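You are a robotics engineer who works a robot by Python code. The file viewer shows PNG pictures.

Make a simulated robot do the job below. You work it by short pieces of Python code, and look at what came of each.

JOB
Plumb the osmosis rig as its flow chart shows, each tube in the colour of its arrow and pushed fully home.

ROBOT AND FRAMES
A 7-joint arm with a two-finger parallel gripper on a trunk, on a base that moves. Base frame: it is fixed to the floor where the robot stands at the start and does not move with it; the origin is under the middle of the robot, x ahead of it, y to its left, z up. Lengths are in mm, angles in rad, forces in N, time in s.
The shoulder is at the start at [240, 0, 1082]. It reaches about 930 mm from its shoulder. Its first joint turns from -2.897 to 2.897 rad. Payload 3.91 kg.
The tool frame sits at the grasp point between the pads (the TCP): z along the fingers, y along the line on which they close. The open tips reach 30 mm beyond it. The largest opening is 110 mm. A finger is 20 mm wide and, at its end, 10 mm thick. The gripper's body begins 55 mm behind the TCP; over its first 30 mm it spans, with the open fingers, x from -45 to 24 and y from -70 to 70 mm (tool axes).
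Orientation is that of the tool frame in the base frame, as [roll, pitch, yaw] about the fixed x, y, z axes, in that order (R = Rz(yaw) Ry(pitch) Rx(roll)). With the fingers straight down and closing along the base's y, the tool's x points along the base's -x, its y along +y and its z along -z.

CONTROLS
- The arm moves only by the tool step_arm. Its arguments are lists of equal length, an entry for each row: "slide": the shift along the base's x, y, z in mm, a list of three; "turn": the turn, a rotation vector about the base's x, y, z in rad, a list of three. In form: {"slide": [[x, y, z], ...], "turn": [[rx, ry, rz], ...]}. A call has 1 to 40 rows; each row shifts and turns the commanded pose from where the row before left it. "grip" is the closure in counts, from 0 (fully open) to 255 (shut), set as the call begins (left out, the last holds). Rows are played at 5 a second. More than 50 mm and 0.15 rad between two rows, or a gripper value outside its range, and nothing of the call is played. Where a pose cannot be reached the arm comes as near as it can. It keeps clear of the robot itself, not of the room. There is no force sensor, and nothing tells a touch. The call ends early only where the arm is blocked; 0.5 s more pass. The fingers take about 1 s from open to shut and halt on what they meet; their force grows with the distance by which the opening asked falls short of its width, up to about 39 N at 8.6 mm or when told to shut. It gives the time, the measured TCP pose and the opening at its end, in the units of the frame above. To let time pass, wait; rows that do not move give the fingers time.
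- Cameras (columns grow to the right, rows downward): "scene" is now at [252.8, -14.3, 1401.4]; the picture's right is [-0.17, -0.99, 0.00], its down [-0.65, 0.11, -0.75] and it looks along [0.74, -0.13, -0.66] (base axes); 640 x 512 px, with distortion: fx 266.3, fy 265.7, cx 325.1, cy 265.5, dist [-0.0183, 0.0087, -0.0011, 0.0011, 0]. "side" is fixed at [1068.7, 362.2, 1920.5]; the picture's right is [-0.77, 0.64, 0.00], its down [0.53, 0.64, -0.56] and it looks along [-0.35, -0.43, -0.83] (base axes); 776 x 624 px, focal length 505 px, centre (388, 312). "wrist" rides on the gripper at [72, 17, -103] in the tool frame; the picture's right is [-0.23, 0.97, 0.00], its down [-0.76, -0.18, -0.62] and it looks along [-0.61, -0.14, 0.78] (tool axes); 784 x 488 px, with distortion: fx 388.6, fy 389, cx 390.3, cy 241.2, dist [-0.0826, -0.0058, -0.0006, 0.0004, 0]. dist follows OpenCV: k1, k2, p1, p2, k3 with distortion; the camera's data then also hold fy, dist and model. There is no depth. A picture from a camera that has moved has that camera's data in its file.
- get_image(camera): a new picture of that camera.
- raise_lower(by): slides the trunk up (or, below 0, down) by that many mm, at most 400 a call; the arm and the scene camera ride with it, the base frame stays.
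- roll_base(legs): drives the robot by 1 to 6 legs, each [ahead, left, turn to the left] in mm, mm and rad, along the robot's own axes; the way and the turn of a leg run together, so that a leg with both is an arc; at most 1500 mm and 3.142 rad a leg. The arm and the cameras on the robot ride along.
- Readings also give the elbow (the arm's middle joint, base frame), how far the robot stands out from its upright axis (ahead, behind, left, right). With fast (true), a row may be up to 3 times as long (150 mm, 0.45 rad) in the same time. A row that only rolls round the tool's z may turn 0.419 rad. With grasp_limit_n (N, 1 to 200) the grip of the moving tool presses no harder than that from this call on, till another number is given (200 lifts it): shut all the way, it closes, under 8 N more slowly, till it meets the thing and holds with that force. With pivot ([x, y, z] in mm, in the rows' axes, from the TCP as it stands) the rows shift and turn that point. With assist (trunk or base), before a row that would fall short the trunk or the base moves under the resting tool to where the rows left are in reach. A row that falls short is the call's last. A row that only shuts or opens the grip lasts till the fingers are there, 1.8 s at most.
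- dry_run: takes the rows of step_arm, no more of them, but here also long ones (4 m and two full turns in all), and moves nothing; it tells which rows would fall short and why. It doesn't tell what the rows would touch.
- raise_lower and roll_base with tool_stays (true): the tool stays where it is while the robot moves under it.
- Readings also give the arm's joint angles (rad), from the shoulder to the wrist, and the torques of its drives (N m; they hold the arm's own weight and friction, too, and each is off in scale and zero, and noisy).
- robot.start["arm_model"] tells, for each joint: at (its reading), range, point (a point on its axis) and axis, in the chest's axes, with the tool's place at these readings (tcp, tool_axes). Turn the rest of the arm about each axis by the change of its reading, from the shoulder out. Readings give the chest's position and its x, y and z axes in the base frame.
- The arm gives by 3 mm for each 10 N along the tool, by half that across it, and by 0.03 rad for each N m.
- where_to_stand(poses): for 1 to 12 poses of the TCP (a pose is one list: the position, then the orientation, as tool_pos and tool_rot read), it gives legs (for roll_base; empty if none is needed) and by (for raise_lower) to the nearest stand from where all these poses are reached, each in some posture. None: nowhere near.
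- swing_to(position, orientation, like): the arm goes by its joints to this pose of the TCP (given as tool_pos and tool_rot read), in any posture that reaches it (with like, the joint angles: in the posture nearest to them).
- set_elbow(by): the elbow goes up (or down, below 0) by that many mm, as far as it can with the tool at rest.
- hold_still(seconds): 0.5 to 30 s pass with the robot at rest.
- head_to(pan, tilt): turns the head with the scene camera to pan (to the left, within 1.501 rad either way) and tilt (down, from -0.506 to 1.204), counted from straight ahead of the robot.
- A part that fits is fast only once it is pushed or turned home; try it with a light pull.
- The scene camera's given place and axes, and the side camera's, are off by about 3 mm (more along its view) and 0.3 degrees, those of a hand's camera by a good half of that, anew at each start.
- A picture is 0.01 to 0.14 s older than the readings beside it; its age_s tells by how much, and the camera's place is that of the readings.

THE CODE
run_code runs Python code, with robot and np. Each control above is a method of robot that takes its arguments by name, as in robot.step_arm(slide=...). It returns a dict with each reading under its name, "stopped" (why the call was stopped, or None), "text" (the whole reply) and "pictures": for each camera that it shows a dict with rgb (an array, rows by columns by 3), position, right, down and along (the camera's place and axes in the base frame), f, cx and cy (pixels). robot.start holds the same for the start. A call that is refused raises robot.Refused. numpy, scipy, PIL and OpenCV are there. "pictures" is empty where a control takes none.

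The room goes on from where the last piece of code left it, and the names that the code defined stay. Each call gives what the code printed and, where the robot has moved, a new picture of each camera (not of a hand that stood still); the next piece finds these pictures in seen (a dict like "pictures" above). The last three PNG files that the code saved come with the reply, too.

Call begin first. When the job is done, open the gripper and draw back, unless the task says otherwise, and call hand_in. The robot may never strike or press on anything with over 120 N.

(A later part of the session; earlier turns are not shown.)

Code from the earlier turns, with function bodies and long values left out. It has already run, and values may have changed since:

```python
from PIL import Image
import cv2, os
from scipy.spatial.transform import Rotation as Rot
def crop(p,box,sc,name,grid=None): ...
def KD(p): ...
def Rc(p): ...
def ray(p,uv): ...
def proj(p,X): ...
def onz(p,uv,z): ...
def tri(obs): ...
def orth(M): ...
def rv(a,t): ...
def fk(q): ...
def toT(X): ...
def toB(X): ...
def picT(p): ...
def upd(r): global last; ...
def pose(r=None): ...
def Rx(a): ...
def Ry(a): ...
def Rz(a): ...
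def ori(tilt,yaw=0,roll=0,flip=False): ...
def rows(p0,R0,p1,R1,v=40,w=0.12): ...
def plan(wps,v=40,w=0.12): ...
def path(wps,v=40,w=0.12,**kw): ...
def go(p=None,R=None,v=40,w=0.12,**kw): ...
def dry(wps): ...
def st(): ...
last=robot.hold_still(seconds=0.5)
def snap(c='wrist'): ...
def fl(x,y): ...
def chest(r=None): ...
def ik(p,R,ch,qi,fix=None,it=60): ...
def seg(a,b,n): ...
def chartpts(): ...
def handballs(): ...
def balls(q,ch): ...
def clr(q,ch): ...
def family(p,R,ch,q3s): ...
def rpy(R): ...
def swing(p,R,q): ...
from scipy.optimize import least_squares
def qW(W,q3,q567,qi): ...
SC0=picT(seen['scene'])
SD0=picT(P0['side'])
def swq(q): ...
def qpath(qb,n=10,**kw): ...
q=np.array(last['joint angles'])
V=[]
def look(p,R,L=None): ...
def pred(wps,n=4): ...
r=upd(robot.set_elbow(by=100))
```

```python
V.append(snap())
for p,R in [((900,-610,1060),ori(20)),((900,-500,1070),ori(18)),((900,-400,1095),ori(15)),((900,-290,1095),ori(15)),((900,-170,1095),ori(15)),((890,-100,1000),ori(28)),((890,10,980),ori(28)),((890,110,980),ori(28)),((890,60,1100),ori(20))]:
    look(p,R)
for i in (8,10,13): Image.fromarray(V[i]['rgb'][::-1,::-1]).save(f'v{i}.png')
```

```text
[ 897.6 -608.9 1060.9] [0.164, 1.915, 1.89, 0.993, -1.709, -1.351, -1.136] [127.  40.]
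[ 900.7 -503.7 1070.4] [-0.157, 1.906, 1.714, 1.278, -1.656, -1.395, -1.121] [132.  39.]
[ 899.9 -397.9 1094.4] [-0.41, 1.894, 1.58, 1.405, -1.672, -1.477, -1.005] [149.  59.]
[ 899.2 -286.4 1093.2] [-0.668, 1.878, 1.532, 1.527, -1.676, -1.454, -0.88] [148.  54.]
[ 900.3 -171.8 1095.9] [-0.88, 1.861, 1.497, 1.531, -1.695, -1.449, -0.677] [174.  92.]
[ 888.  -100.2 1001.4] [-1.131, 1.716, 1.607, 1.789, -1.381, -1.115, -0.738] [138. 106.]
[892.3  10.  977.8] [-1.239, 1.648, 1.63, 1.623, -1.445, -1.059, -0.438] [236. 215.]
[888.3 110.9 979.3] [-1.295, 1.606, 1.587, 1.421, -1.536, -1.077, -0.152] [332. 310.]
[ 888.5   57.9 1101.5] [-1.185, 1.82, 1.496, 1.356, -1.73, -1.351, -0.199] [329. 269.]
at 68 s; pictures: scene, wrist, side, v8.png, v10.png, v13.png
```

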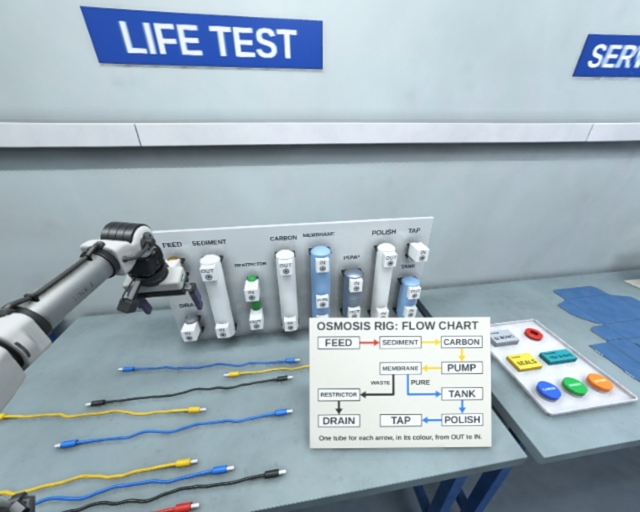

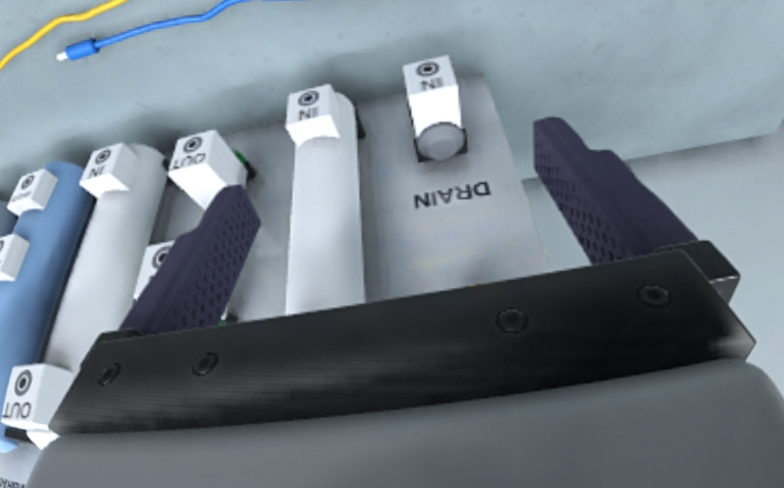

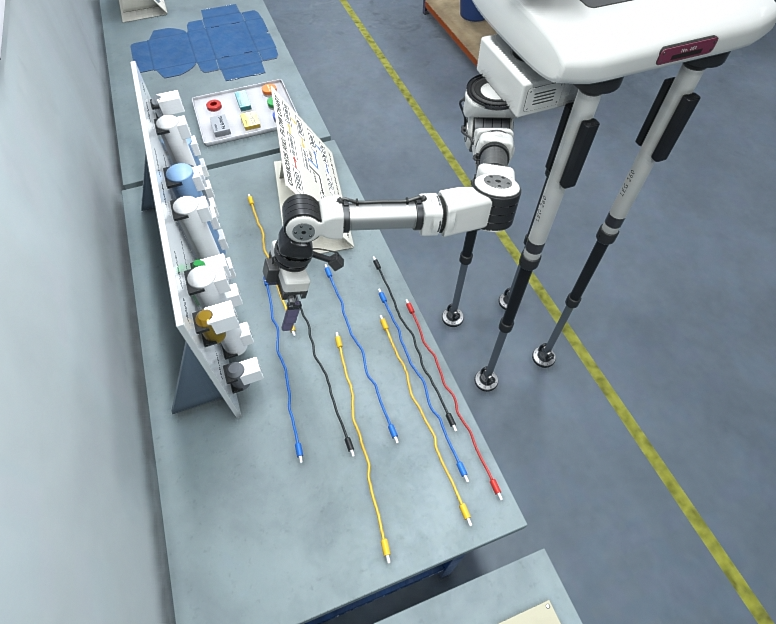

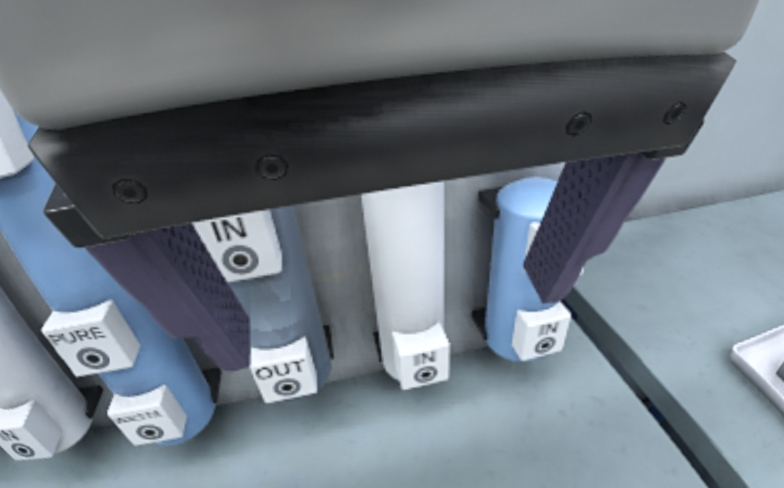

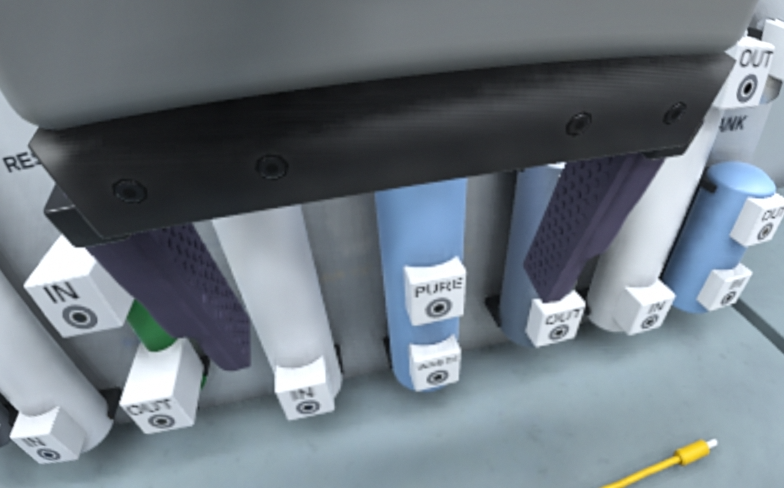

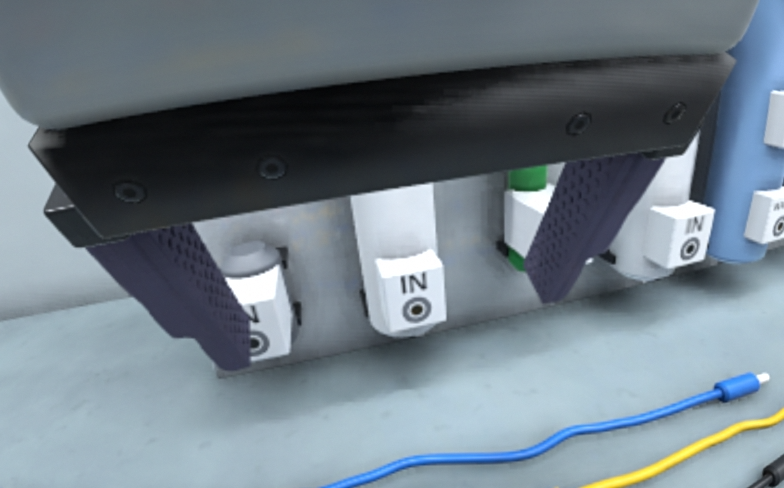

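```python
def rect(p,X,half=22,res=.2,e1=(0,-1,0),e2=(0,0,-1),h2=None):
    g=np.arange(-half,half+1e-6,res);g2=g if h2 is None else np.arange(-h2,h2+1e-6,res);a,b=np.meshgrid(g,g2)
    P=np.array(X,float)+a[...,None]*np.array(e1,float)+b[...,None]*np.array(e2,float)
    uv=proj(p,P.reshape(-1,3)).reshape(a.shape+(2,)).astype(np.float32)
    return cv2.remap(p['rgb'],uv[...,0],uv[...,1],cv2.INTER_CUBIC)
def onu(p,uv,u):
    d=ray(p,uv);return p['position']+d*(u-p['position'][0])/d[0]
PORT={}
for k,(i,uv) in dict(tapI=(5,fl(514,319)),polO=(5,fl(378,362)),tanO=(5,fl(517,466)),memI=(3,fl(424,367)),carO=(3,fl(268,403)),pumI=(4,fl(421,451)),polI=(8,fl(425,375)),tanI=(8,fl(546,344)),pumO=(8,fl(287,386)),memP=(10,fl(439,307)),memW=(10,fl(437,376)),carI=(10,fl(308,407)),resO=(10,fl(162,420)),resI=(10,fl(79,317)),sedI=(13,fl(417,309)),draI=(15,(429,68))).items():
    PORT[k]=onu(V[i],uv,977)
PORT['feeO']=onu(SC0,(225+113/4,195+263/4),977);PORT['sedO']=onu(SC0,(225+250/4,195+266/4),977)
for k in PORT: print(k,PORT[k].round(1))
Image.fromarray(np.hstack([rect(V[13],PORT['sedI'],30,.15),rect(V[5],PORT['polO'],30,.15),rect(V[8],PORT['pumI'],30,.15)])).save('a.png')
```

```text
tapI [ 977.  -632.2 1122.3]
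polO [ 977.  -533.8 1113.1]
tanO [ 977.  -632.1  984.4]
memI [ 977.  -328.  1110.6]
carO [ 977.  -223.6 1109.7]
pumI [ 977.  -432.  1034.9]
polI [ 977.  -532.9  901.5]
tanI [ 977.  -633.3  903.3]
pumO [ 977.  -434.6  923.2]
memP [ 977.  -326.9  984.1]
memW [ 977.  -326.5  906.5]
carI [ 977.  -224.1  904.5]
resO [ 977.  -121.9  925. ]
resI [ 977.  -120.4 1032.1]
sedI [977.  -14.1 902.2]
draI [977.   87.7 902.6]
feeO [ 977.   90. 1127.]
sedO [ 977.    -9.5 1116.6]
at 68 s; pictures: a.png
```

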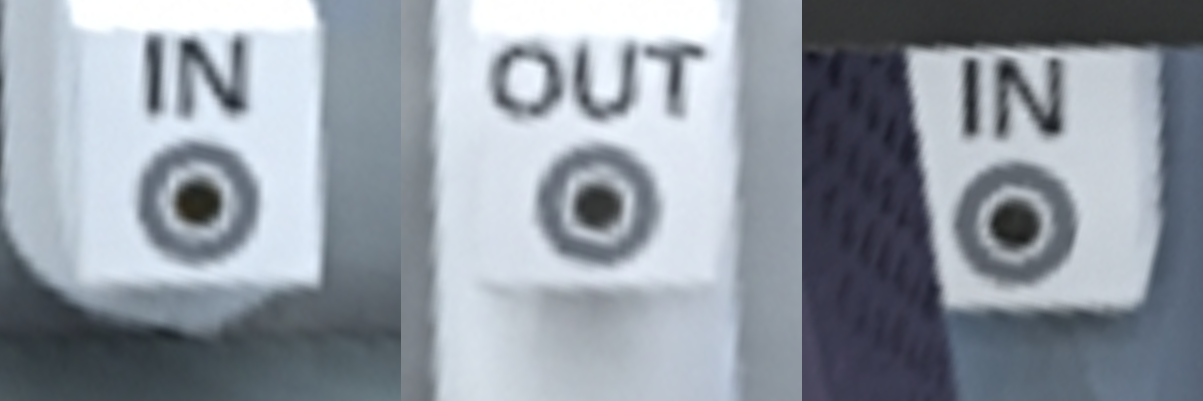

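```python
def ringT(res=.2):
    g=np.arange(-11.4,11.41,res);a,b=np.meshgrid(g,g);r=np.hypot(a,b)
    T=np.where(r<3.8,.25,np.where(r<5.3,1,np.where(r<9,.55,1.))).astype(np.float32)
    return cv2.GaussianBlur(T,(0,0),.5/res)
RING=ringT()
MASK=np.zeros((488,784),np.uint8)
cv2.fillPoly(MASK,[np.array([(0,488),(45,425),(98,330),(120,325),(175,235),(195,225),(220,183),(243,181),(263,220),(224,322),(586,262),(531,168),(531,118),(562,114),(592,146),(616,148),(700,238),(714,238),(757,340),(784,380),(784,488)])],1)
def findport(p,X,s=8):
    c=(np.array(X)-p['position'])@Rc(p)
    if c[2]<30 or abs(c[0]/c[2])>1.2 or abs(c[1]/c[2])>.75: return None
    uv=proj(p,np.array(X)+np.array([[0,a,b] for a in(-10,10) for b in(-10,10)]))
    if (uv<1).any() or (uv[:,0]>782).any() or (uv[:,1]>486).any() or MASK[uv[:,1].astype(int),uv[:,0].astype(int)].any(): return None
    im=cv2.cvtColor(rect(p,X,11.4+s,.2),cv2.COLOR_RGB2GRAY).astype(np.float32)
    m=cv2.matchTemplate(im,RING,cv2.TM_CCOEFF_NORMED);j,i=np.unravel_index(m.argmax(),m.shape)
    if not(0<i<m.shape[1]-1 and 0<j<m.shape[0]-1): return None
    di=(m[j,i-1]-m[j,i+1])/(2*(m[j,i-1]-2*m[j,i]+m[j,i+1]));dj=(m[j-1,i]-m[j+1,i])/(2*(m[j-1,i]-2*m[j,i]+m[j+1,i]))
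    Y=np.array(X)+np.array([0,-((i+di)*.2-s),-((j+dj)*.2-s)])
    return proj(p,Y),m.max(),Y
names=list(PORT)
def detect(V,s=12):
    O=[]
    for i,p in enumerate(V):
        for k in names:
            f=findport(p,PORT[k],s)
            if f and f[1]>.68:O.append((i,k,f[0],f[1]))
    return O
O=detect(V);print(len(O),{k:sum(o[1]==k for o in O) for k in names})
CP0=np.mean([p['R'].T@(p['position']-p['tcp']) for p in V],0);CR0=orth(np.mean([p['R'].T@Rc(p) for p in V],0));print(CP0,CR0)
def camfrom(p,tcp,R,cp,cr):
    q=dict(p);q['position']=tcp+R@cp;M=R@cr;q['right'],q['down'],q['along']=M.T;return q
def fused(p):
    R2=Rc(p)@CR0.T;R=orth(p['R']+R2);t=.6*p['tcp']+.4*(p['position']-R@CP0);return t,R
def BA(V,O):
    n=len(names);F=[fused(p) for p in V];idx=[[j for j,o in enumerate(O) if o[0]==i] for i in range(len(V))]
    def un(x): return x[:6],x[6:6+3*n].reshape(n,3),x[6+3*n:].reshape(-1,6)
    def f(x):
        m,P,D=un(x);cp=CP0+m[:3];cr=Rot.from_rotvec(m[3:]/1000).as_matrix()@CR0;res=[]
        for i,p in enumerate(V):
            if not idx[i]: continue
            c=camfrom(p,F[i][0]+D[i,:3],Rot.from_rotvec(D[i,3:]/1000).as_matrix()@F[i][1],cp,cr)
            res.append(((proj(c,np.array([P[names.index(O[j][1])] for j in idx[i]]))-np.array([O[j][2] for j in idx[i]]))/.25).ravel())
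        return np.r_[np.concatenate(res),m[:3]/2,m[3:]/4,(D[:,:3]/.6).ravel(),(D[:,3:]/1.2).ravel()]
    x0=np.r_[np.zeros(6),np.array([PORT[k] for k in names]).ravel(),np.zeros(6*len(V))]
    s=least_squares(f,x0,loss='soft_l1',f_scale=2);m,P,D=un(s.x)
    print('rms px',np.sqrt(np.mean(s.fun[:2*len(O)]**2))*.25,'mount',m,'+-',np.sqrt(np.diag(np.linalg.inv(s.jac.T@s.jac)))[:6],'Dstd',D.std(0));return m,P,D
m,P,D=BA(V,O)
for k,x in zip(names,P):print(k,x.round(1))
```

```text
95 {'tapI': 3, 'polO': 6, 'tanO': 7, 'memI': 5, 'carO': 6, 'pumI': 6, 'polI': 7, 'tanI': 6, 'pumO': 7, 'memP': 6, 'memW': 6, 'carI': 6, 'resO': 6, 'resI': 5, 'sedI': 4, 'draI': 4, 'feeO': 2, 'sedO': 3}
[  72.507   18.197 -102.765] [[-0.227 -0.761 -0.607]
 [ 0.974 -0.178 -0.142]
 [-0.    -0.623  0.782]]
rms px 0.05106466148893565 mount [-2.344  0.02   0.463 -1.763 -0.828 -1.672] +- [1.04  1.999 1.016 0.882 2.461 0.867] Dstd [0.348 0.314 0.43  0.289 0.341 0.326]
tapI [ 983.5 -632.8 1120.4]
polO [ 983.2 -532.7 1110.5]
tanO [ 983.4 -633.   980.4]
memI [ 982.5 -327.8 1110.4]
carO [ 982.3 -222.9 1110.4]
pumI [ 983.  -432.9 1030.4]
polI [ 983.1 -533.1  900.3]
tanI [ 983.3 -633.2  900.3]
pumO [ 982.8 -433.1  920.3]
memP [ 982.6 -328.   980.3]
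memW [ 982.6 -328.2  900.1]
carI [ 982.2 -223.1  900.2]
resO [ 982.  -118.   920.1]
resI [ 982.  -118.  1030.4]
sedI [981.7 -13.  900. ]
draI [981.7  87.3 899.5]
feeO [ 981.1   86.8 1120.4]
sedO [ 981.3  -13.  1110.5]
at 68 s; pictures: none, as the robot has not moved
```

```python
for k,x in zip(names,P):PORT[k]=x.copy()
CP=CP0+m[:3];CR=Rot.from_rotvec(m[3:]/1000).as_matrix()@CR0
def cal(p):
    t,R=fused(p);q=camfrom(p,t,R,CP,CR);q['t']=t;q['Rt']=R;return q
VC=[camfrom(p,fused(p)[0]+D[i,:3],Rot.from_rotvec(D[i,3:]/1000).as_matrix()@fused(p)[1],CP,CR) for i,p in enumerate(V)]
def topview(p,box=(540,1060,-720,600),res=1.,z=832):
    u=np.arange(box[1],box[0],-res);v=np.arange(box[3],box[2],-res);a,b=np.meshgrid(v,u)
    P=np.stack([b,a,np.full_like(a,z,dtype=float)],-1).reshape(-1,3).astype(float)
    uv=proj(p,P).reshape(a.shape+(2,)).astype(np.float32)
    c=(P-p['position'])@Rc(p);bad=((c[:,2]<10)|(np.hypot(c[:,0],c[:,1])>1.6*c[:,2])).reshape(a.shape);uv[bad]=-10
    im=cv2.remap(p['rgb'],uv[...,0],uv[...,1],cv2.INTER_CUBIC)
    g=100 if res>.6 else 20
    for vv in range(int(np.ceil(box[2]/g))*g,int(box[3]),g):
        X=int((box[3]-vv)/res);cv2.line(im,(X,0),(X,8),(255,0,255),1);cv2.putText(im,str(vv),(X-12,20),0,.38,(255,0,255),1)
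        for uu in range(int(np.ceil(box[0]/g))*g,int(box[1]),g): cv2.circle(im,(X,int((box[1]-uu)/res)),1,(255,0,255),-1)
    for uu in range(int(np.ceil(box[0]/g))*g,int(box[1]),g):
        Y=int((box[1]-uu)/res);cv2.putText(im,str(uu),(2,Y+4),0,.38,(255,0,255),1)
    return im
def save(im,n='a.png'): Image.fromarray(np.ascontiguousarray(im)).save(n)
save(topview(SD0))
W=[]
path([((830,200,1050),ori(20,45))])
look((835,290,910),ori(20,90),W);look((870,300,890),ori(20,90),W)
```

```text
[837.7 290.9 909.5] [-1.049, 1.607, 1.843, 0.757, -1.456, -1.319, -1.328] [368. 420.]
[866.1 298.7 891.9] [-0.789, 1.511, 1.803, 0.244, -1.475, -1.286, -1.086] [283. 434.]
at 74 s; pictures: scene, wrist, side, a.png
```

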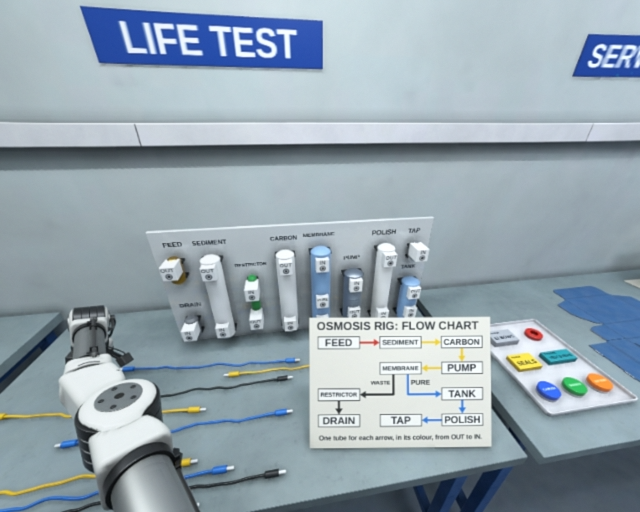

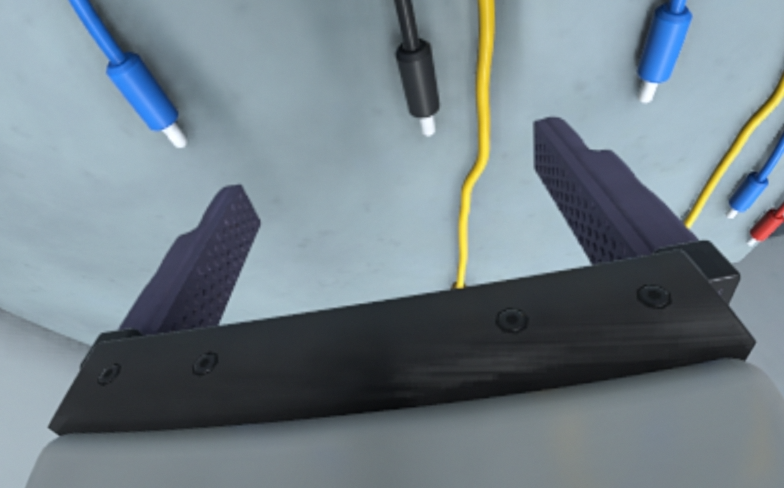

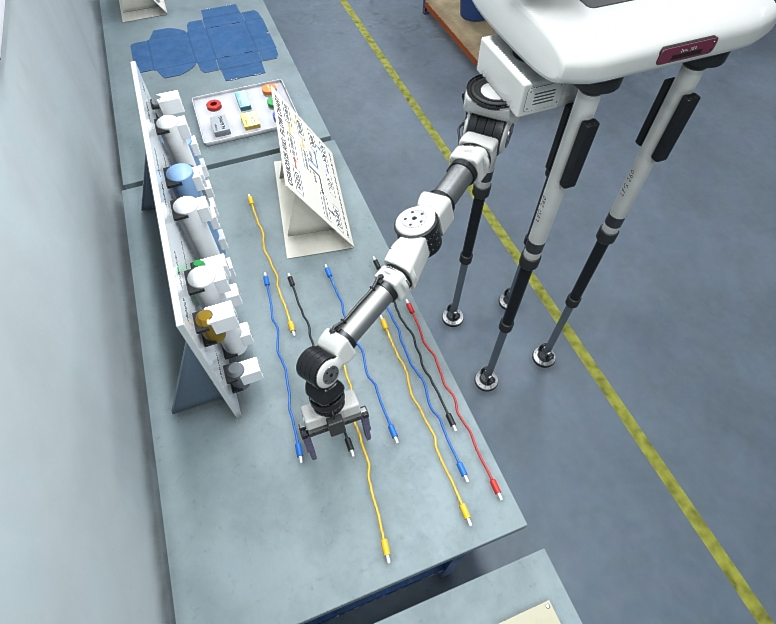

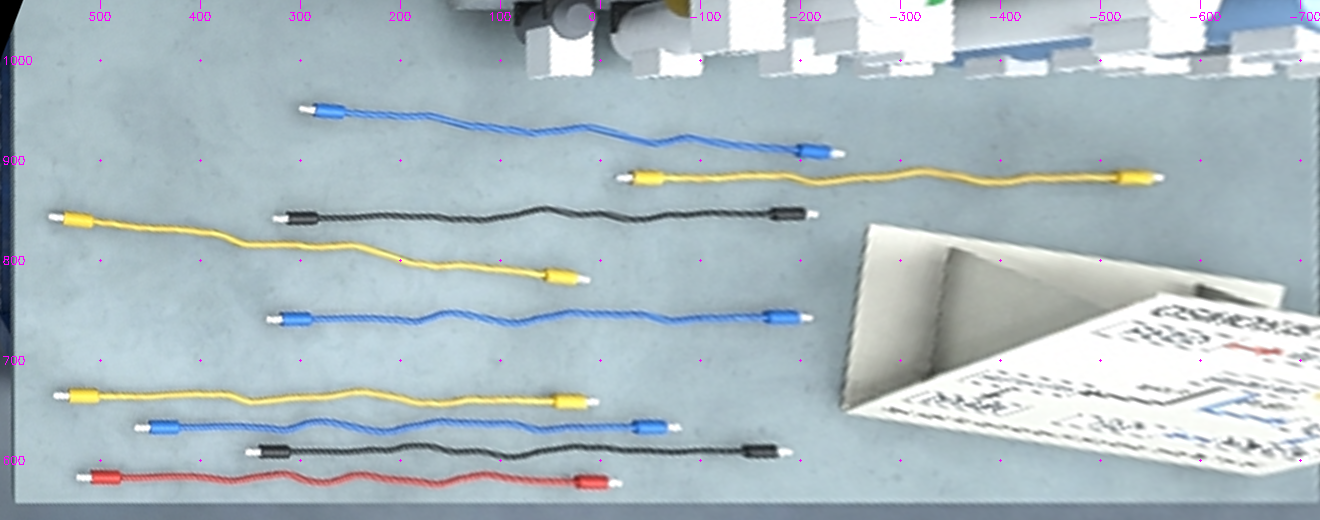

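```python
look((800,250,900),ori(20,90),W)
look((830,260,890),ori(20,30),W)
look((770,270,885),ori(20,0),W)
WC=[cal(p) for p in W]
ims=[topview(p,(815,870,270,340),.2,835) for p in WC]
save(np.vstack([np.hstack(ims[:3]),np.hstack(ims[3:]+[ims[0]*0])]))
ims=[topview(p,(715,770,275,345),.2,835) for p in WC]
save(np.vstack([np.hstack(ims[:3]),np.hstack(ims[3:]+[ims[0]*0])]),'b.png')
```

```text
[799.3 249.9 900.4] [-1.23, 1.663, 1.874, 1.168, -1.422, -1.306, -1.555] [396. 374.]
[830.  258.9 890.3] [-1.306, 1.557, 1.758, 1.119, -1.506, -1.07, -0.386] [399. 436.]
[769.8 271.8 884.4] [-1.489, 1.515, 1.691, 1.203, -1.672, -1.098, 0.321] [404. 453.]
at 80 s; pictures: scene, wrist, side, a.png, b.png
```

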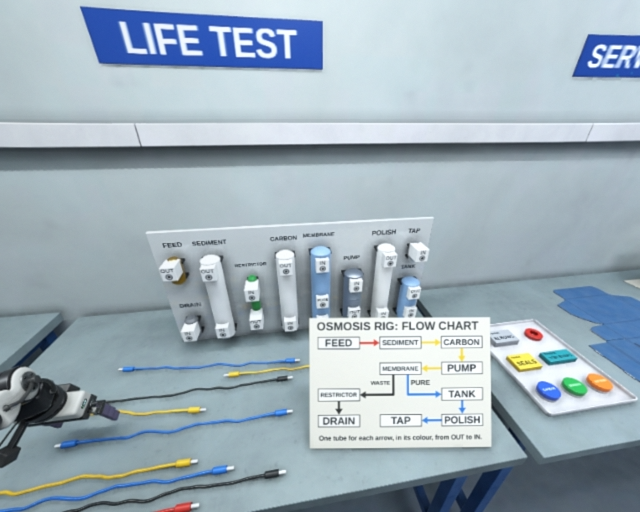

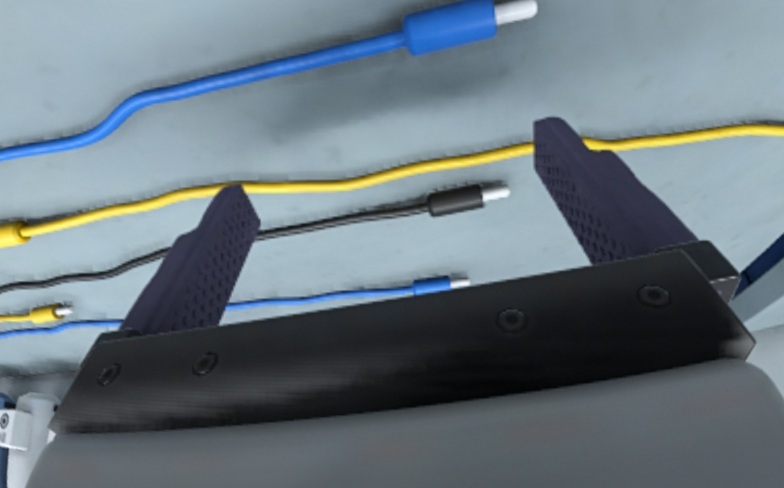

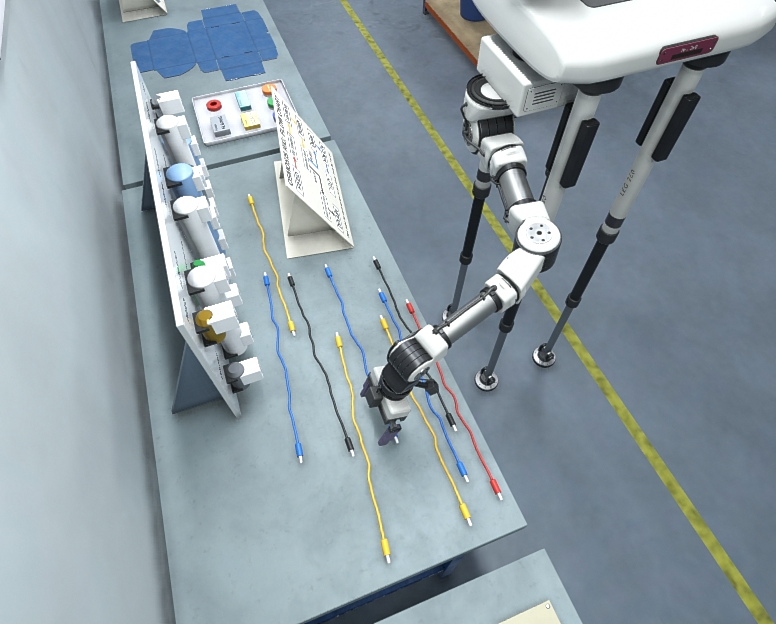

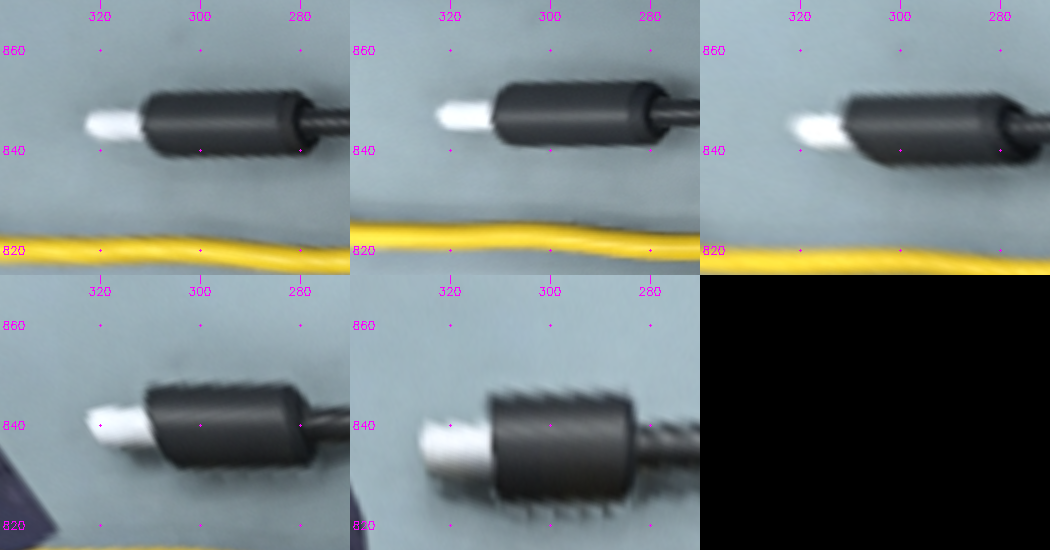

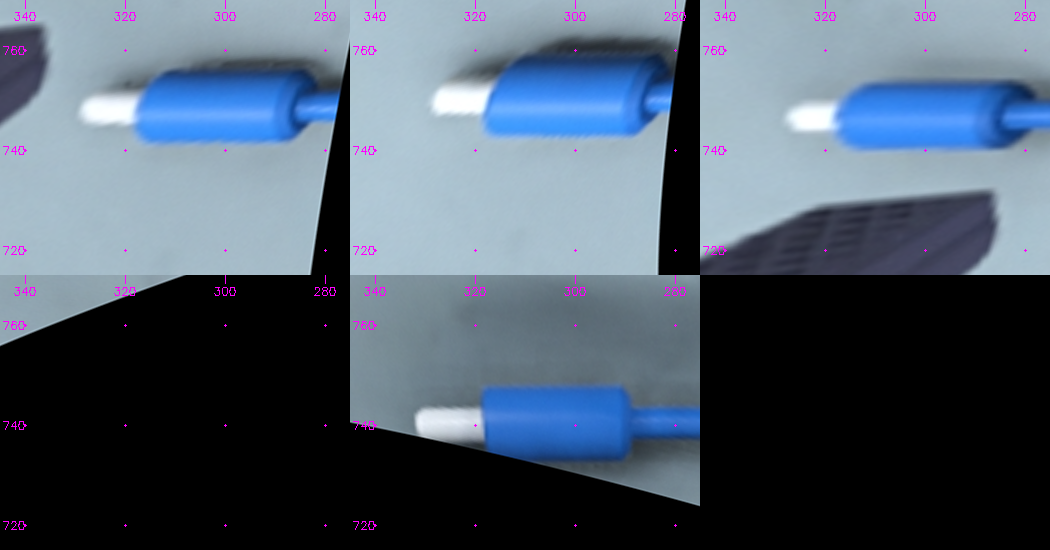

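```python
from scipy.ndimage import map_coordinates
def dirv(yaw,pit): 
    y,p=np.radians(yaw),np.radians(pit);return np.array([np.cos(y)*np.cos(p),np.sin(y)*np.cos(p),np.sin(p)])
DIM=np.array([6.5,30,3.1,14.])
def plugpts(p,X,d,dim):
    rc,Lc,rs,Ls=dim;w=p['position']-X;wa=w@d;wp=w-wa*d;L=np.linalg.norm(wp);e1=wp/L;e2=np.cross(d,e1)
    A=[];B=[];T=[]
    def circ(r,a): return r*(np.cos(a)*e1+np.sin(a)*e2)
    for sg in(1,-1):
        a=sg*np.arccos(rc/L)
        for s in np.linspace(-Lc+5,-3,10): A.append(X+s*d+circ(rc,a));B.append(A[-1]+d*.3*sg);T.append(0)
        a=sg*np.arccos(rs/L);s0=max(1.5,-wa/L*rc+1.2)
        for s in np.linspace(min(s0,Ls-3),Ls-2.5,6): A.append(X+s*d+circ(rs,a));B.append(A[-1]+d*.3*sg);T.append(1)
    for a in np.linspace(-1.1,1.1,9): A.append(X+circ(rc-.3,a));B.append(X+circ(rc-.3,a-.05));T.append(2)
    for a in np.linspace(-.7,.7,5):
        k=rs-.6
        if wa-Ls>0:k=-k
        A.append(X+Ls*d+k*np.cos(a)*e1+abs(k)*np.sin(a)*e2);B.append(X+Ls*d+k*np.cos(a-.05)*e1+abs(k)*np.sin(a-.05)*e2);T.append(3)
    for a in(-1.05,-.85,.85,1.05):
        k=(rc-1.2)*(-1 if wa+Lc<0 else 1)
        A.append(X-Lc*d+k*np.cos(a)*e1+abs(k)*np.sin(a)*e2);B.append(X-Lc*d+k*np.cos(a+.05)*e1+abs(k)*np.sin(a+.05)*e2);T.append(4)
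    uv=proj(p,np.array(A+B));n=len(A);t=uv[n:]-uv[:n];t/=np.linalg.norm(t,axis=1)[:,None]
    return uv[:n],np.c_[t[:,1],-t[:,0]],np.array(T)
def edges(p,uv,nr,rng,mask=None):
    if 'f32' not in p: p['f32']=cv2.GaussianBlur(p['rgb'].astype(np.float32),(0,0),.6)
    s=np.arange(-rng-1,rng+1.01,.25);P=uv[:,None]+nr[:,None]*s[None,:,None]
    I=np.stack([map_coordinates(p['f32'][...,c],[P[...,1],P[...,0]],order=1,mode='nearest') for c in range(3)],-1)
    g=np.linalg.norm(I[:,8:]-I[:,:-8],axis=2);ss=s[4:-4];j=(g*np.exp(-.5*(ss/(rng*1.0))**2)).argmax(1)
    off=np.zeros(len(uv));gm=g[np.arange(len(uv)),j]
    for i in range(len(uv)):
        lo,hi=max(0,j[i]-4),j[i]+5;w=np.clip(g[i,lo:hi]-.6*gm[i],0,None);off[i]=(w*ss[lo:hi]).sum()/max(w.sum(),1e-6)
    H,W_=p['rgb'].shape[:2];ok=(gm>14)&(uv[:,0]>3)&(uv[:,0]<W_-4)&(uv[:,1]>3)&(uv[:,1]<H-4)
    if mask is not None: ok&=mask[np.clip(uv[:,1].astype(int),0,H-1),np.clip(uv[:,0].astype(int),0,W_-1)]==0
    return uv+nr*off[:,None],ok
def fitplug(ps,x0,sig,dim=None,freedim=False,rngs=(7,5,3,2,2),mask=None,verbose=True):
    dim=DIM if dim is None else dim;x0=np.r_[x0,dim];x=x0.copy();sg=np.r_[sig,[3 if freedim else 1e-3]*4]
    for rng in rngs:
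        E=[]
        for p in ps:
            uv,nr,T=plugpts(p,x[:3],dirv(*x[3:5]),x[5:]);e,ok=edges(p,uv,nr,rng,mask);E.append((e,nr,ok))
        def f(x): return np.r_[np.concatenate([((plugpts(p,x[:3],dirv(*x[3:5]),x[5:])[0]-e)*nr).sum(1)[ok]/.6 for p,(e,nr,ok) in zip(ps,E)]),(x-x0)/sg]
        s=least_squares(f,x,loss='soft_l1',x_scale=np.minimum(sg,1),max_nfev=15);x=s.x
    if verbose: print('fit',x.round(2),'n',len(s.fun)-9,'med px',(np.median(np.abs(s.fun[:-9]))*.6).round(2))
    return x
def overlay(p,x,sc=5,pad=25,extra=None,size=None):
    uv,nr,T=plugpts(p,x[:3],dirv(*x[3:5]),x[5:9] if len(x)>5 else DIM);c=(uv.min(0)+uv.max(0))/2;h=size or 70
    M=np.array([[sc,0,-(c[0]-h)*sc],[0,sc,-(c[1]-h)*sc]],float);im=cv2.warpAffine(p['rgb'],M,(int(2*h*sc),int(2*h*sc)),flags=cv2.INTER_CUBIC)
    for a in uv: cv2.circle(im,tuple(np.round((a-c+h)*sc).astype(int)),1,(255,0,255),-1)
    if extra is not None:
        for a in extra: cv2.circle(im,tuple(np.round((a-c+h)*sc).astype(int)),1,(0,255,0),-1)
    return im
# rough from the rectified tips
def rough(tips,z=835): return tri([(WC[i],proj(WC[i],np.array([u,v,z]))) for i,(u,v) in tips.items()])
a=rough({0:(845.2,321.5),1:(847,321.5),2:(843.7,320.5),3:(840,322),4:(835.5,326)});b=rough({0:(748.3,327.5),1:(750,327.5),2:(746.5,326.5),4:(740.3,331.5)});print(a,b)
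xa=fitplug(WC,np.r_[a[0]-[0,14,0],90,0],[5,5,5,5,5],freedim=True)
xb=fitplug([WC[i] for i in(0,1,2,4)],np.r_[b[0]-[0,14,0],90,0],[5,5,5,5,5],freedim=True)
save(np.vstack([np.hstack([overlay(WC[i],xa,3) for i in(0,3,4)]),np.hstack([overlay(WC[i],xb,3) for i in(0,2,4)])]))
```

```text
(array([846.653, 328.474, 827.44 ]), [array([-0.2,  0.4]), array([ 0.5, -0.4]), array([-0. , -1.5]), array([0.7, 0.7]), array([0.4, 0.7])]) (array([744.794, 334.167, 828.232]), [array([0.3, 0.5]), array([ 0.1, -0.1]), array([ 0.1, -1.1]), array([1. , 1.1])])
fit [846.8  312.98 827.    90.95   2.27   6.89  29.14   2.75  14.45] n 250 med px 0.54
fit [744.89 319.3  827.79  90.41  -0.41   6.25  30.36   2.68  14.6 ] n 190 med px 0.3
at 80 s; pictures: a.png
```

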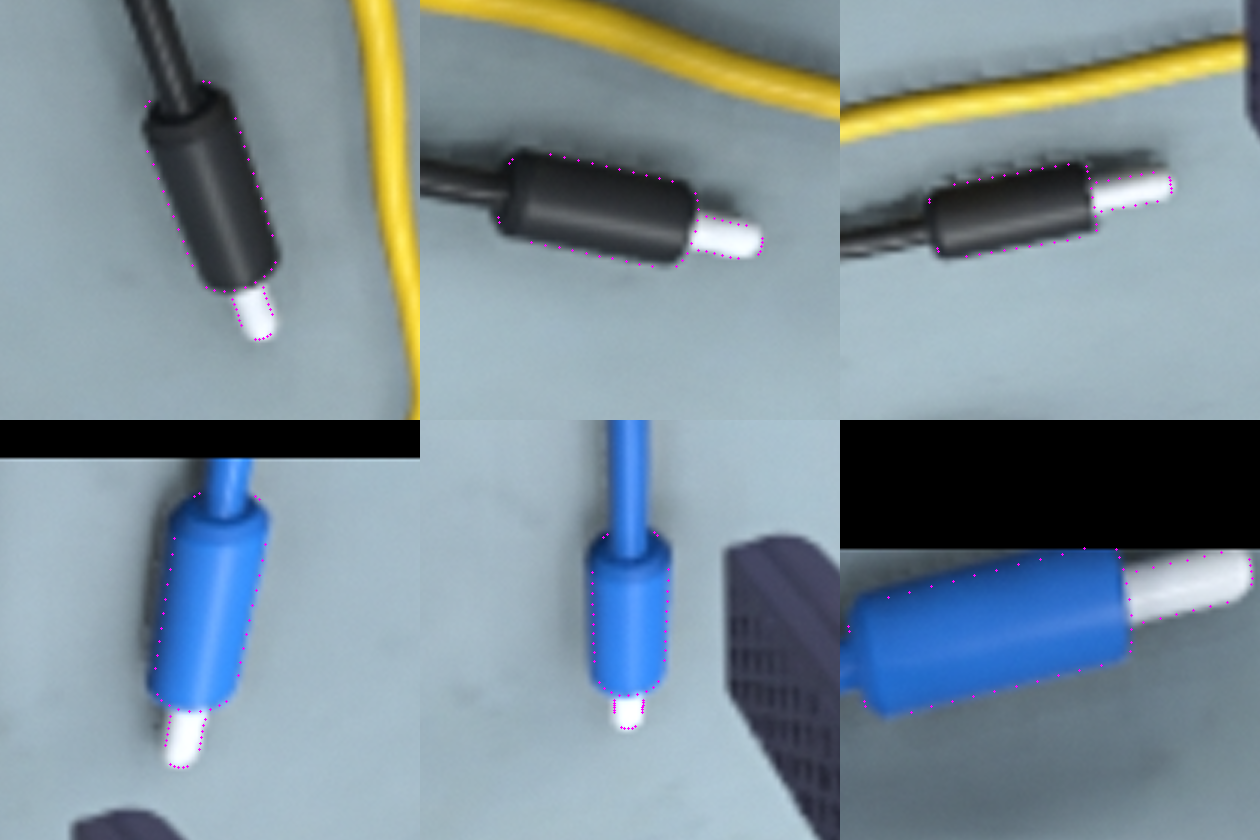

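```python
DIM=np.array([6.9,30,3.0,15.]);ZP=827.
def grip(w,**kw):
    g=int(round(np.clip(255*(1-w/110.2),0,255)));return upd(robot.step_arm(slide=[[0,0,0]],turn=[[0,0,0]],grip=g,**kw))
def tcp_for(X,R,th,h=25.3,back=18.):
    # collar-front X, tool R at tilt th -> TCP
    return np.array(X,float)-R@Xtool(th,h,back)
def Xtool(th,h=25.3,back=18.):
    c,s=np.cos(np.radians(th)),np.sin(np.radians(th));f=(-3*c+27*s)+back
    return np.array([-f*c+h*s,0,f*s+h*c])
print(Xtool(25),Xtool(22))
go((800,120,960),ori(25,45))
upd(robot.roll_base(legs=[[0,200,0]]));st()
X=np.array([846.8,313,ZP]);R=ori(25,90.3)
go(tcp_for(X,R,25)+[0,0,30],R);grip(26);upd(robot.hold_still(seconds=.5));st()
p=cal(snap());x=fitplug([p],np.r_[X,90.3,0],[5,5,.01,5,.01]);save(overlay(p,x,5,size=90))
```

```text
[-13.499   0.     34.21 ] [-14.011   0.     32.948]
t 84.5 tcp [801.8 317.3 958.1] z [ 0.301  0.295 -0.907] y [-0.707  0.707 -0.005] w 110.2 
 q [-1.414, 1.761, 1.751, 1.744, -1.319, -1.176, -1.208] elbow [ 392.  330. 1211.] chest [ 199.  -17. 1151.]
t 88.0 tcp [845.3 286.5 883.2] z [-0.003  0.421 -0.907] y [-1.    -0.005  0.001] w 26.0 
 q [-1.061, 1.628, 1.852, 1.412, -1.264, -1.466, -1.984] elbow [ 509.  280. 1162.] chest [ 200.  -16. 1149.]
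fit [845.87 313.4  827.    90.75  -0.     6.9   30.     3.    15.  ] n 50 med px 0.2
at 88 s; pictures: scene, wrist, side, a.png
```

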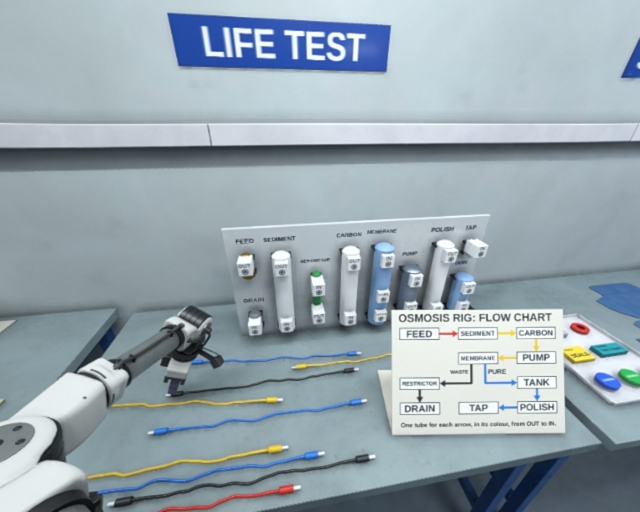

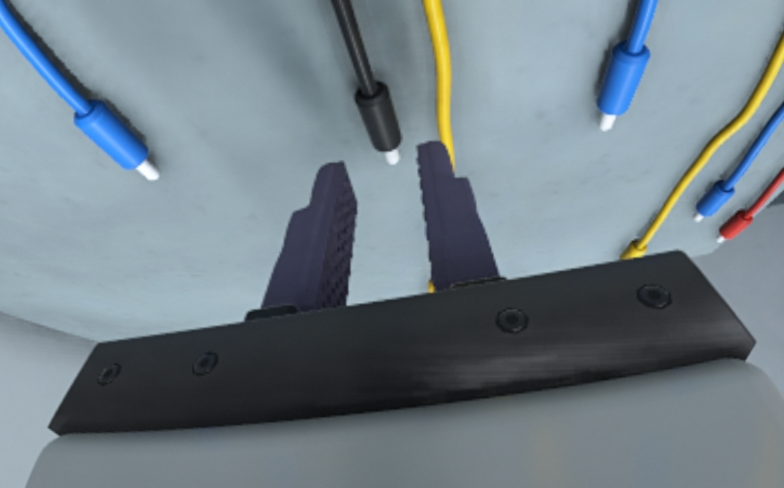

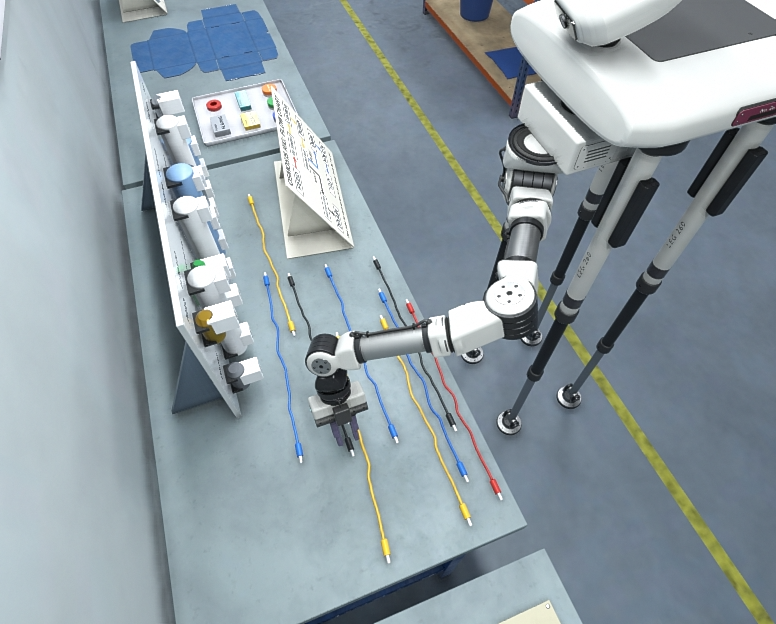

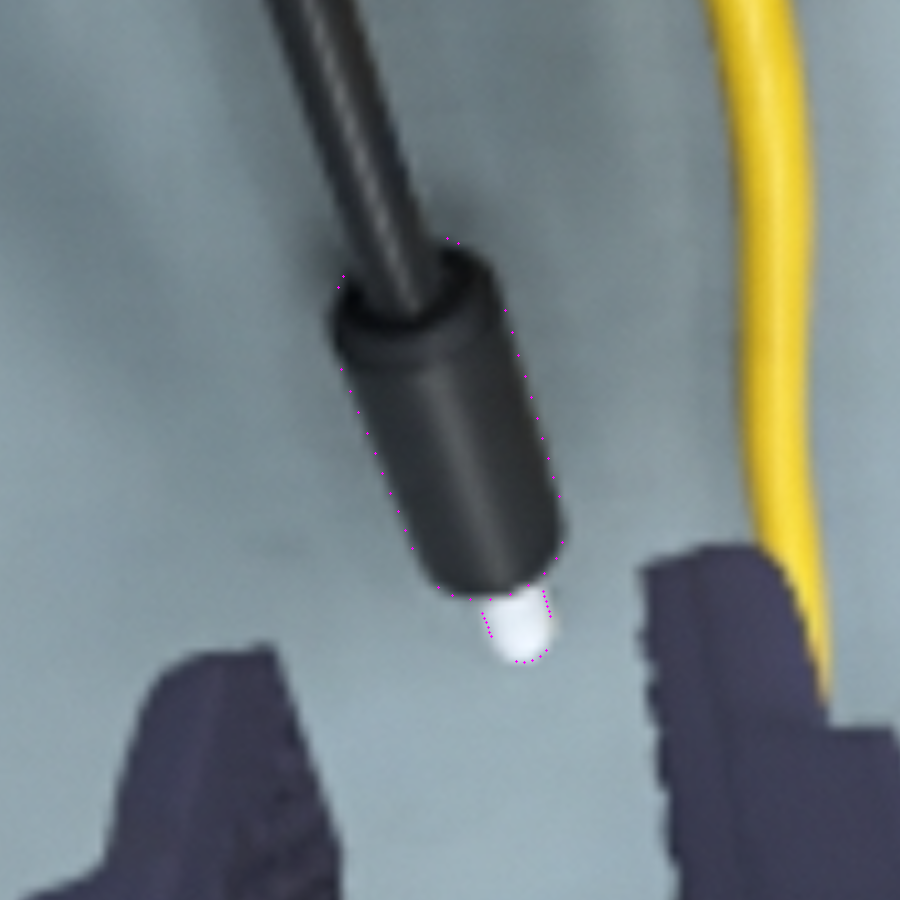

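```python
def toolcam(p):
    q=camfrom(p,np.zeros(3),np.eye(3),CP,CR);return q
def fing(p,w,box,sc):
    q=toolcam(p);im=crop(p,box,sc,None,10)
    for sg in(1,-1):
        for a,b in[((10,30),(-10,30)),((10,30),(10,-20)),((-10,30),(-10,-20))]:
            for uv in proj(q,seg((a[0],sg*w/2,a[1]),(b[0],sg*w/2,b[1]),12)):
                cv2.circle(im,tuple(np.round((uv-box[:2]+.5)*sc-.5).astype(int)),1,(0,255,0),-1)
    return im
save(fing(p,26,(300,125,480,245),6))
save(np.hstack([fing(W[1],110.2,(200,170,280,270),6),fing(W[1],110.2,(510,105,590,205),6)]),'b.png')
```

```text
at 88 s; pictures: a.png, b.png
```

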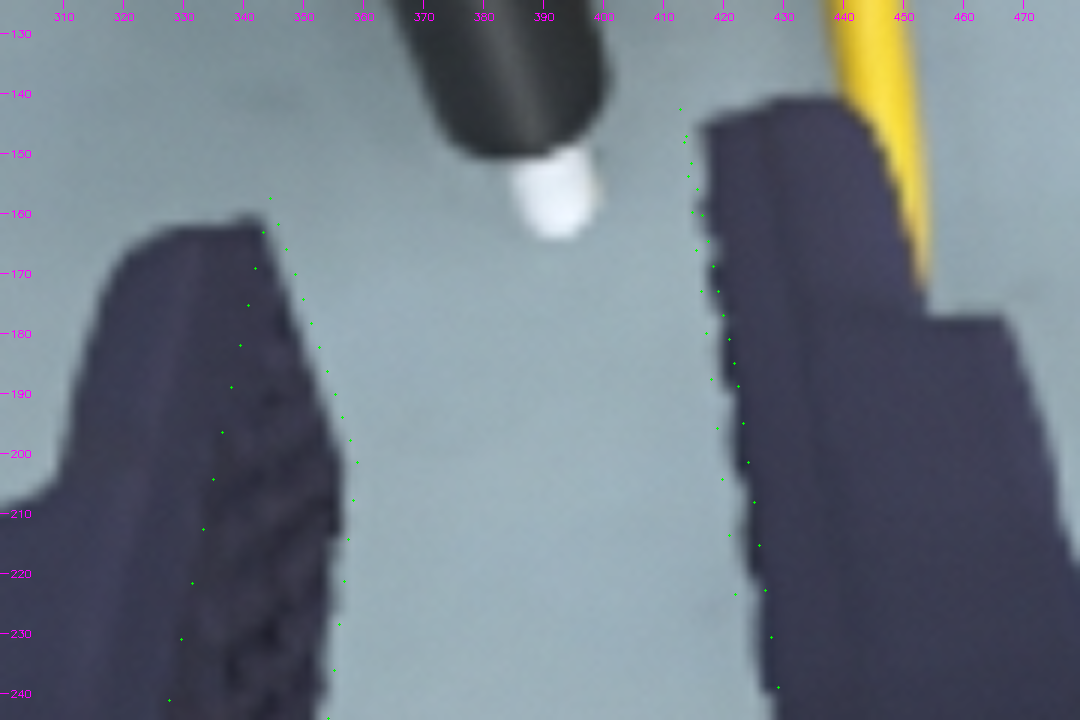

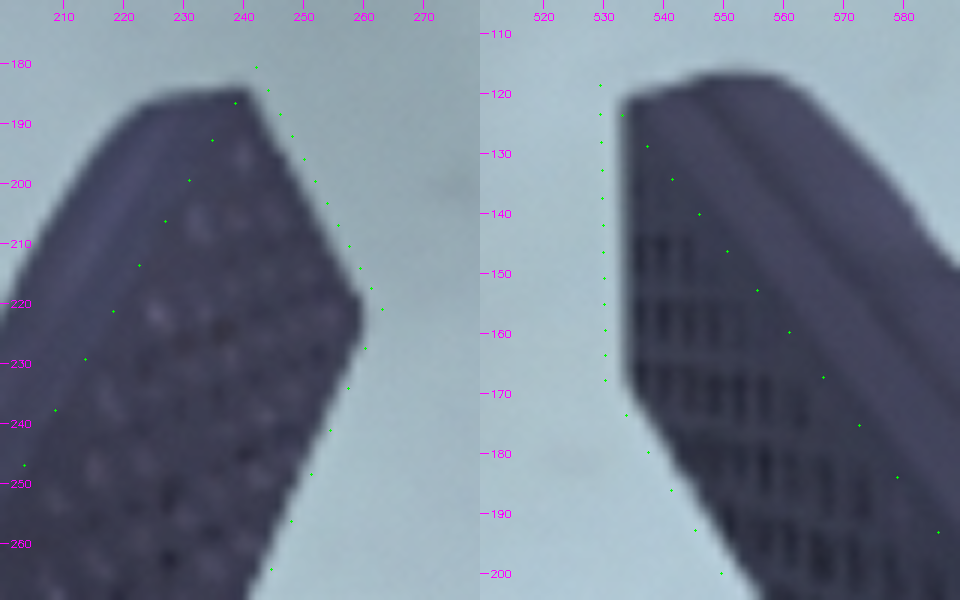

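```python
def rel(d,Rd=None,n=None,v=10,**kw):
    d=np.array(d,float);a=np.zeros(3) if Rd is None else Rot.from_matrix(Rd).as_rotvec()
    n=n or max(1,int(np.ceil(max(np.linalg.norm(d)/v,np.linalg.norm(a)/.1))))
    return upd(robot.step_arm(slide=[toB(d/n).tolist()]*n,turn=[toB(a/n).tolist()]*n,**kw))
def intool(p,x):
    X=p['Rt'].T@(x[:3]-p['t']);d=p['Rt'].T@dirv(*x[3:5]);return X,d
R=ori(25,x[3]);tg=tcp_for(x[:3],R,25)
rel(tg-p['t']+[0,0,3],R@p['Rt'].T,v=8);p=cal(snap());x=fitplug([p],x[:5],[5,5,.01,5,.01]);print(p['t'],intool(p,x),last['joint torques'])
R=ori(25,x[3]);tg=tcp_for(x[:3],R,25)
rel(tg-p['t'],R@p['Rt'].T,v=3);p=cal(snap());x=fitplug([p],x[:5],[5,5,.01,5,.01]);print(p['t'],intool(p,x),last['joint torques'])
pb=p;xb=x
grip(0);st();print(last['joint torques']);pc=cal(snap())
rel((0,0,40),v=10);st();pl=cal(snap())
save(np.hstack([crop(q,(340,110,440,250),4,None,10) for q in(pb,pc,pl)]))
```

```text
fit [845.88 313.99 827.    90.67  -0.     6.9   30.     3.    15.  ] n 50 med px 0.24
[846.425 286.621 856.128] (array([-12.498,   0.124,  37.97 ]), array([-0.906, -0.001,  0.423])) [-0.69, 27.23, -6.68, -0.27, 0.4, -0.31, -0.02]
fit [846.36 313.66 827.    90.65  -0.     6.9   30.     3.    15.  ] n 50 med px 0.21
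[845.676 286.313 852.466] (array([-14.047,  -1.114,  34.621]), array([-0.907, -0.002,  0.422])) [-0.25, 26.37, -6.49, -0.77, 0.49, -0.19, 0.03]
t 90.8 tcp [844.7 285.  851.7] z [-0.     0.421 -0.907] y [-1.    -0.013 -0.006] w 12.2 
 q [-1.054, 1.588, 1.888, 1.396, -1.232, -1.424, -2.012] elbow [ 506.  277. 1145.] chest [ 200.  -16. 1150.]
[-0.24, 26.45, -6.58, -0.71, 0.43, -0.27, 0.02]
t 92.1 tcp [843.7 287.6 890.5] z [-0.     0.422 -0.906] y [-1.    -0.013 -0.006] w 12.2 
 q [-1.072, 1.632, 1.847, 1.424, -1.262, -1.468, -1.995] elbow [ 503.  284. 1168.] chest [ 200.  -15. 1155.]
at 92 s; pictures: scene, wrist, side, a.png
```

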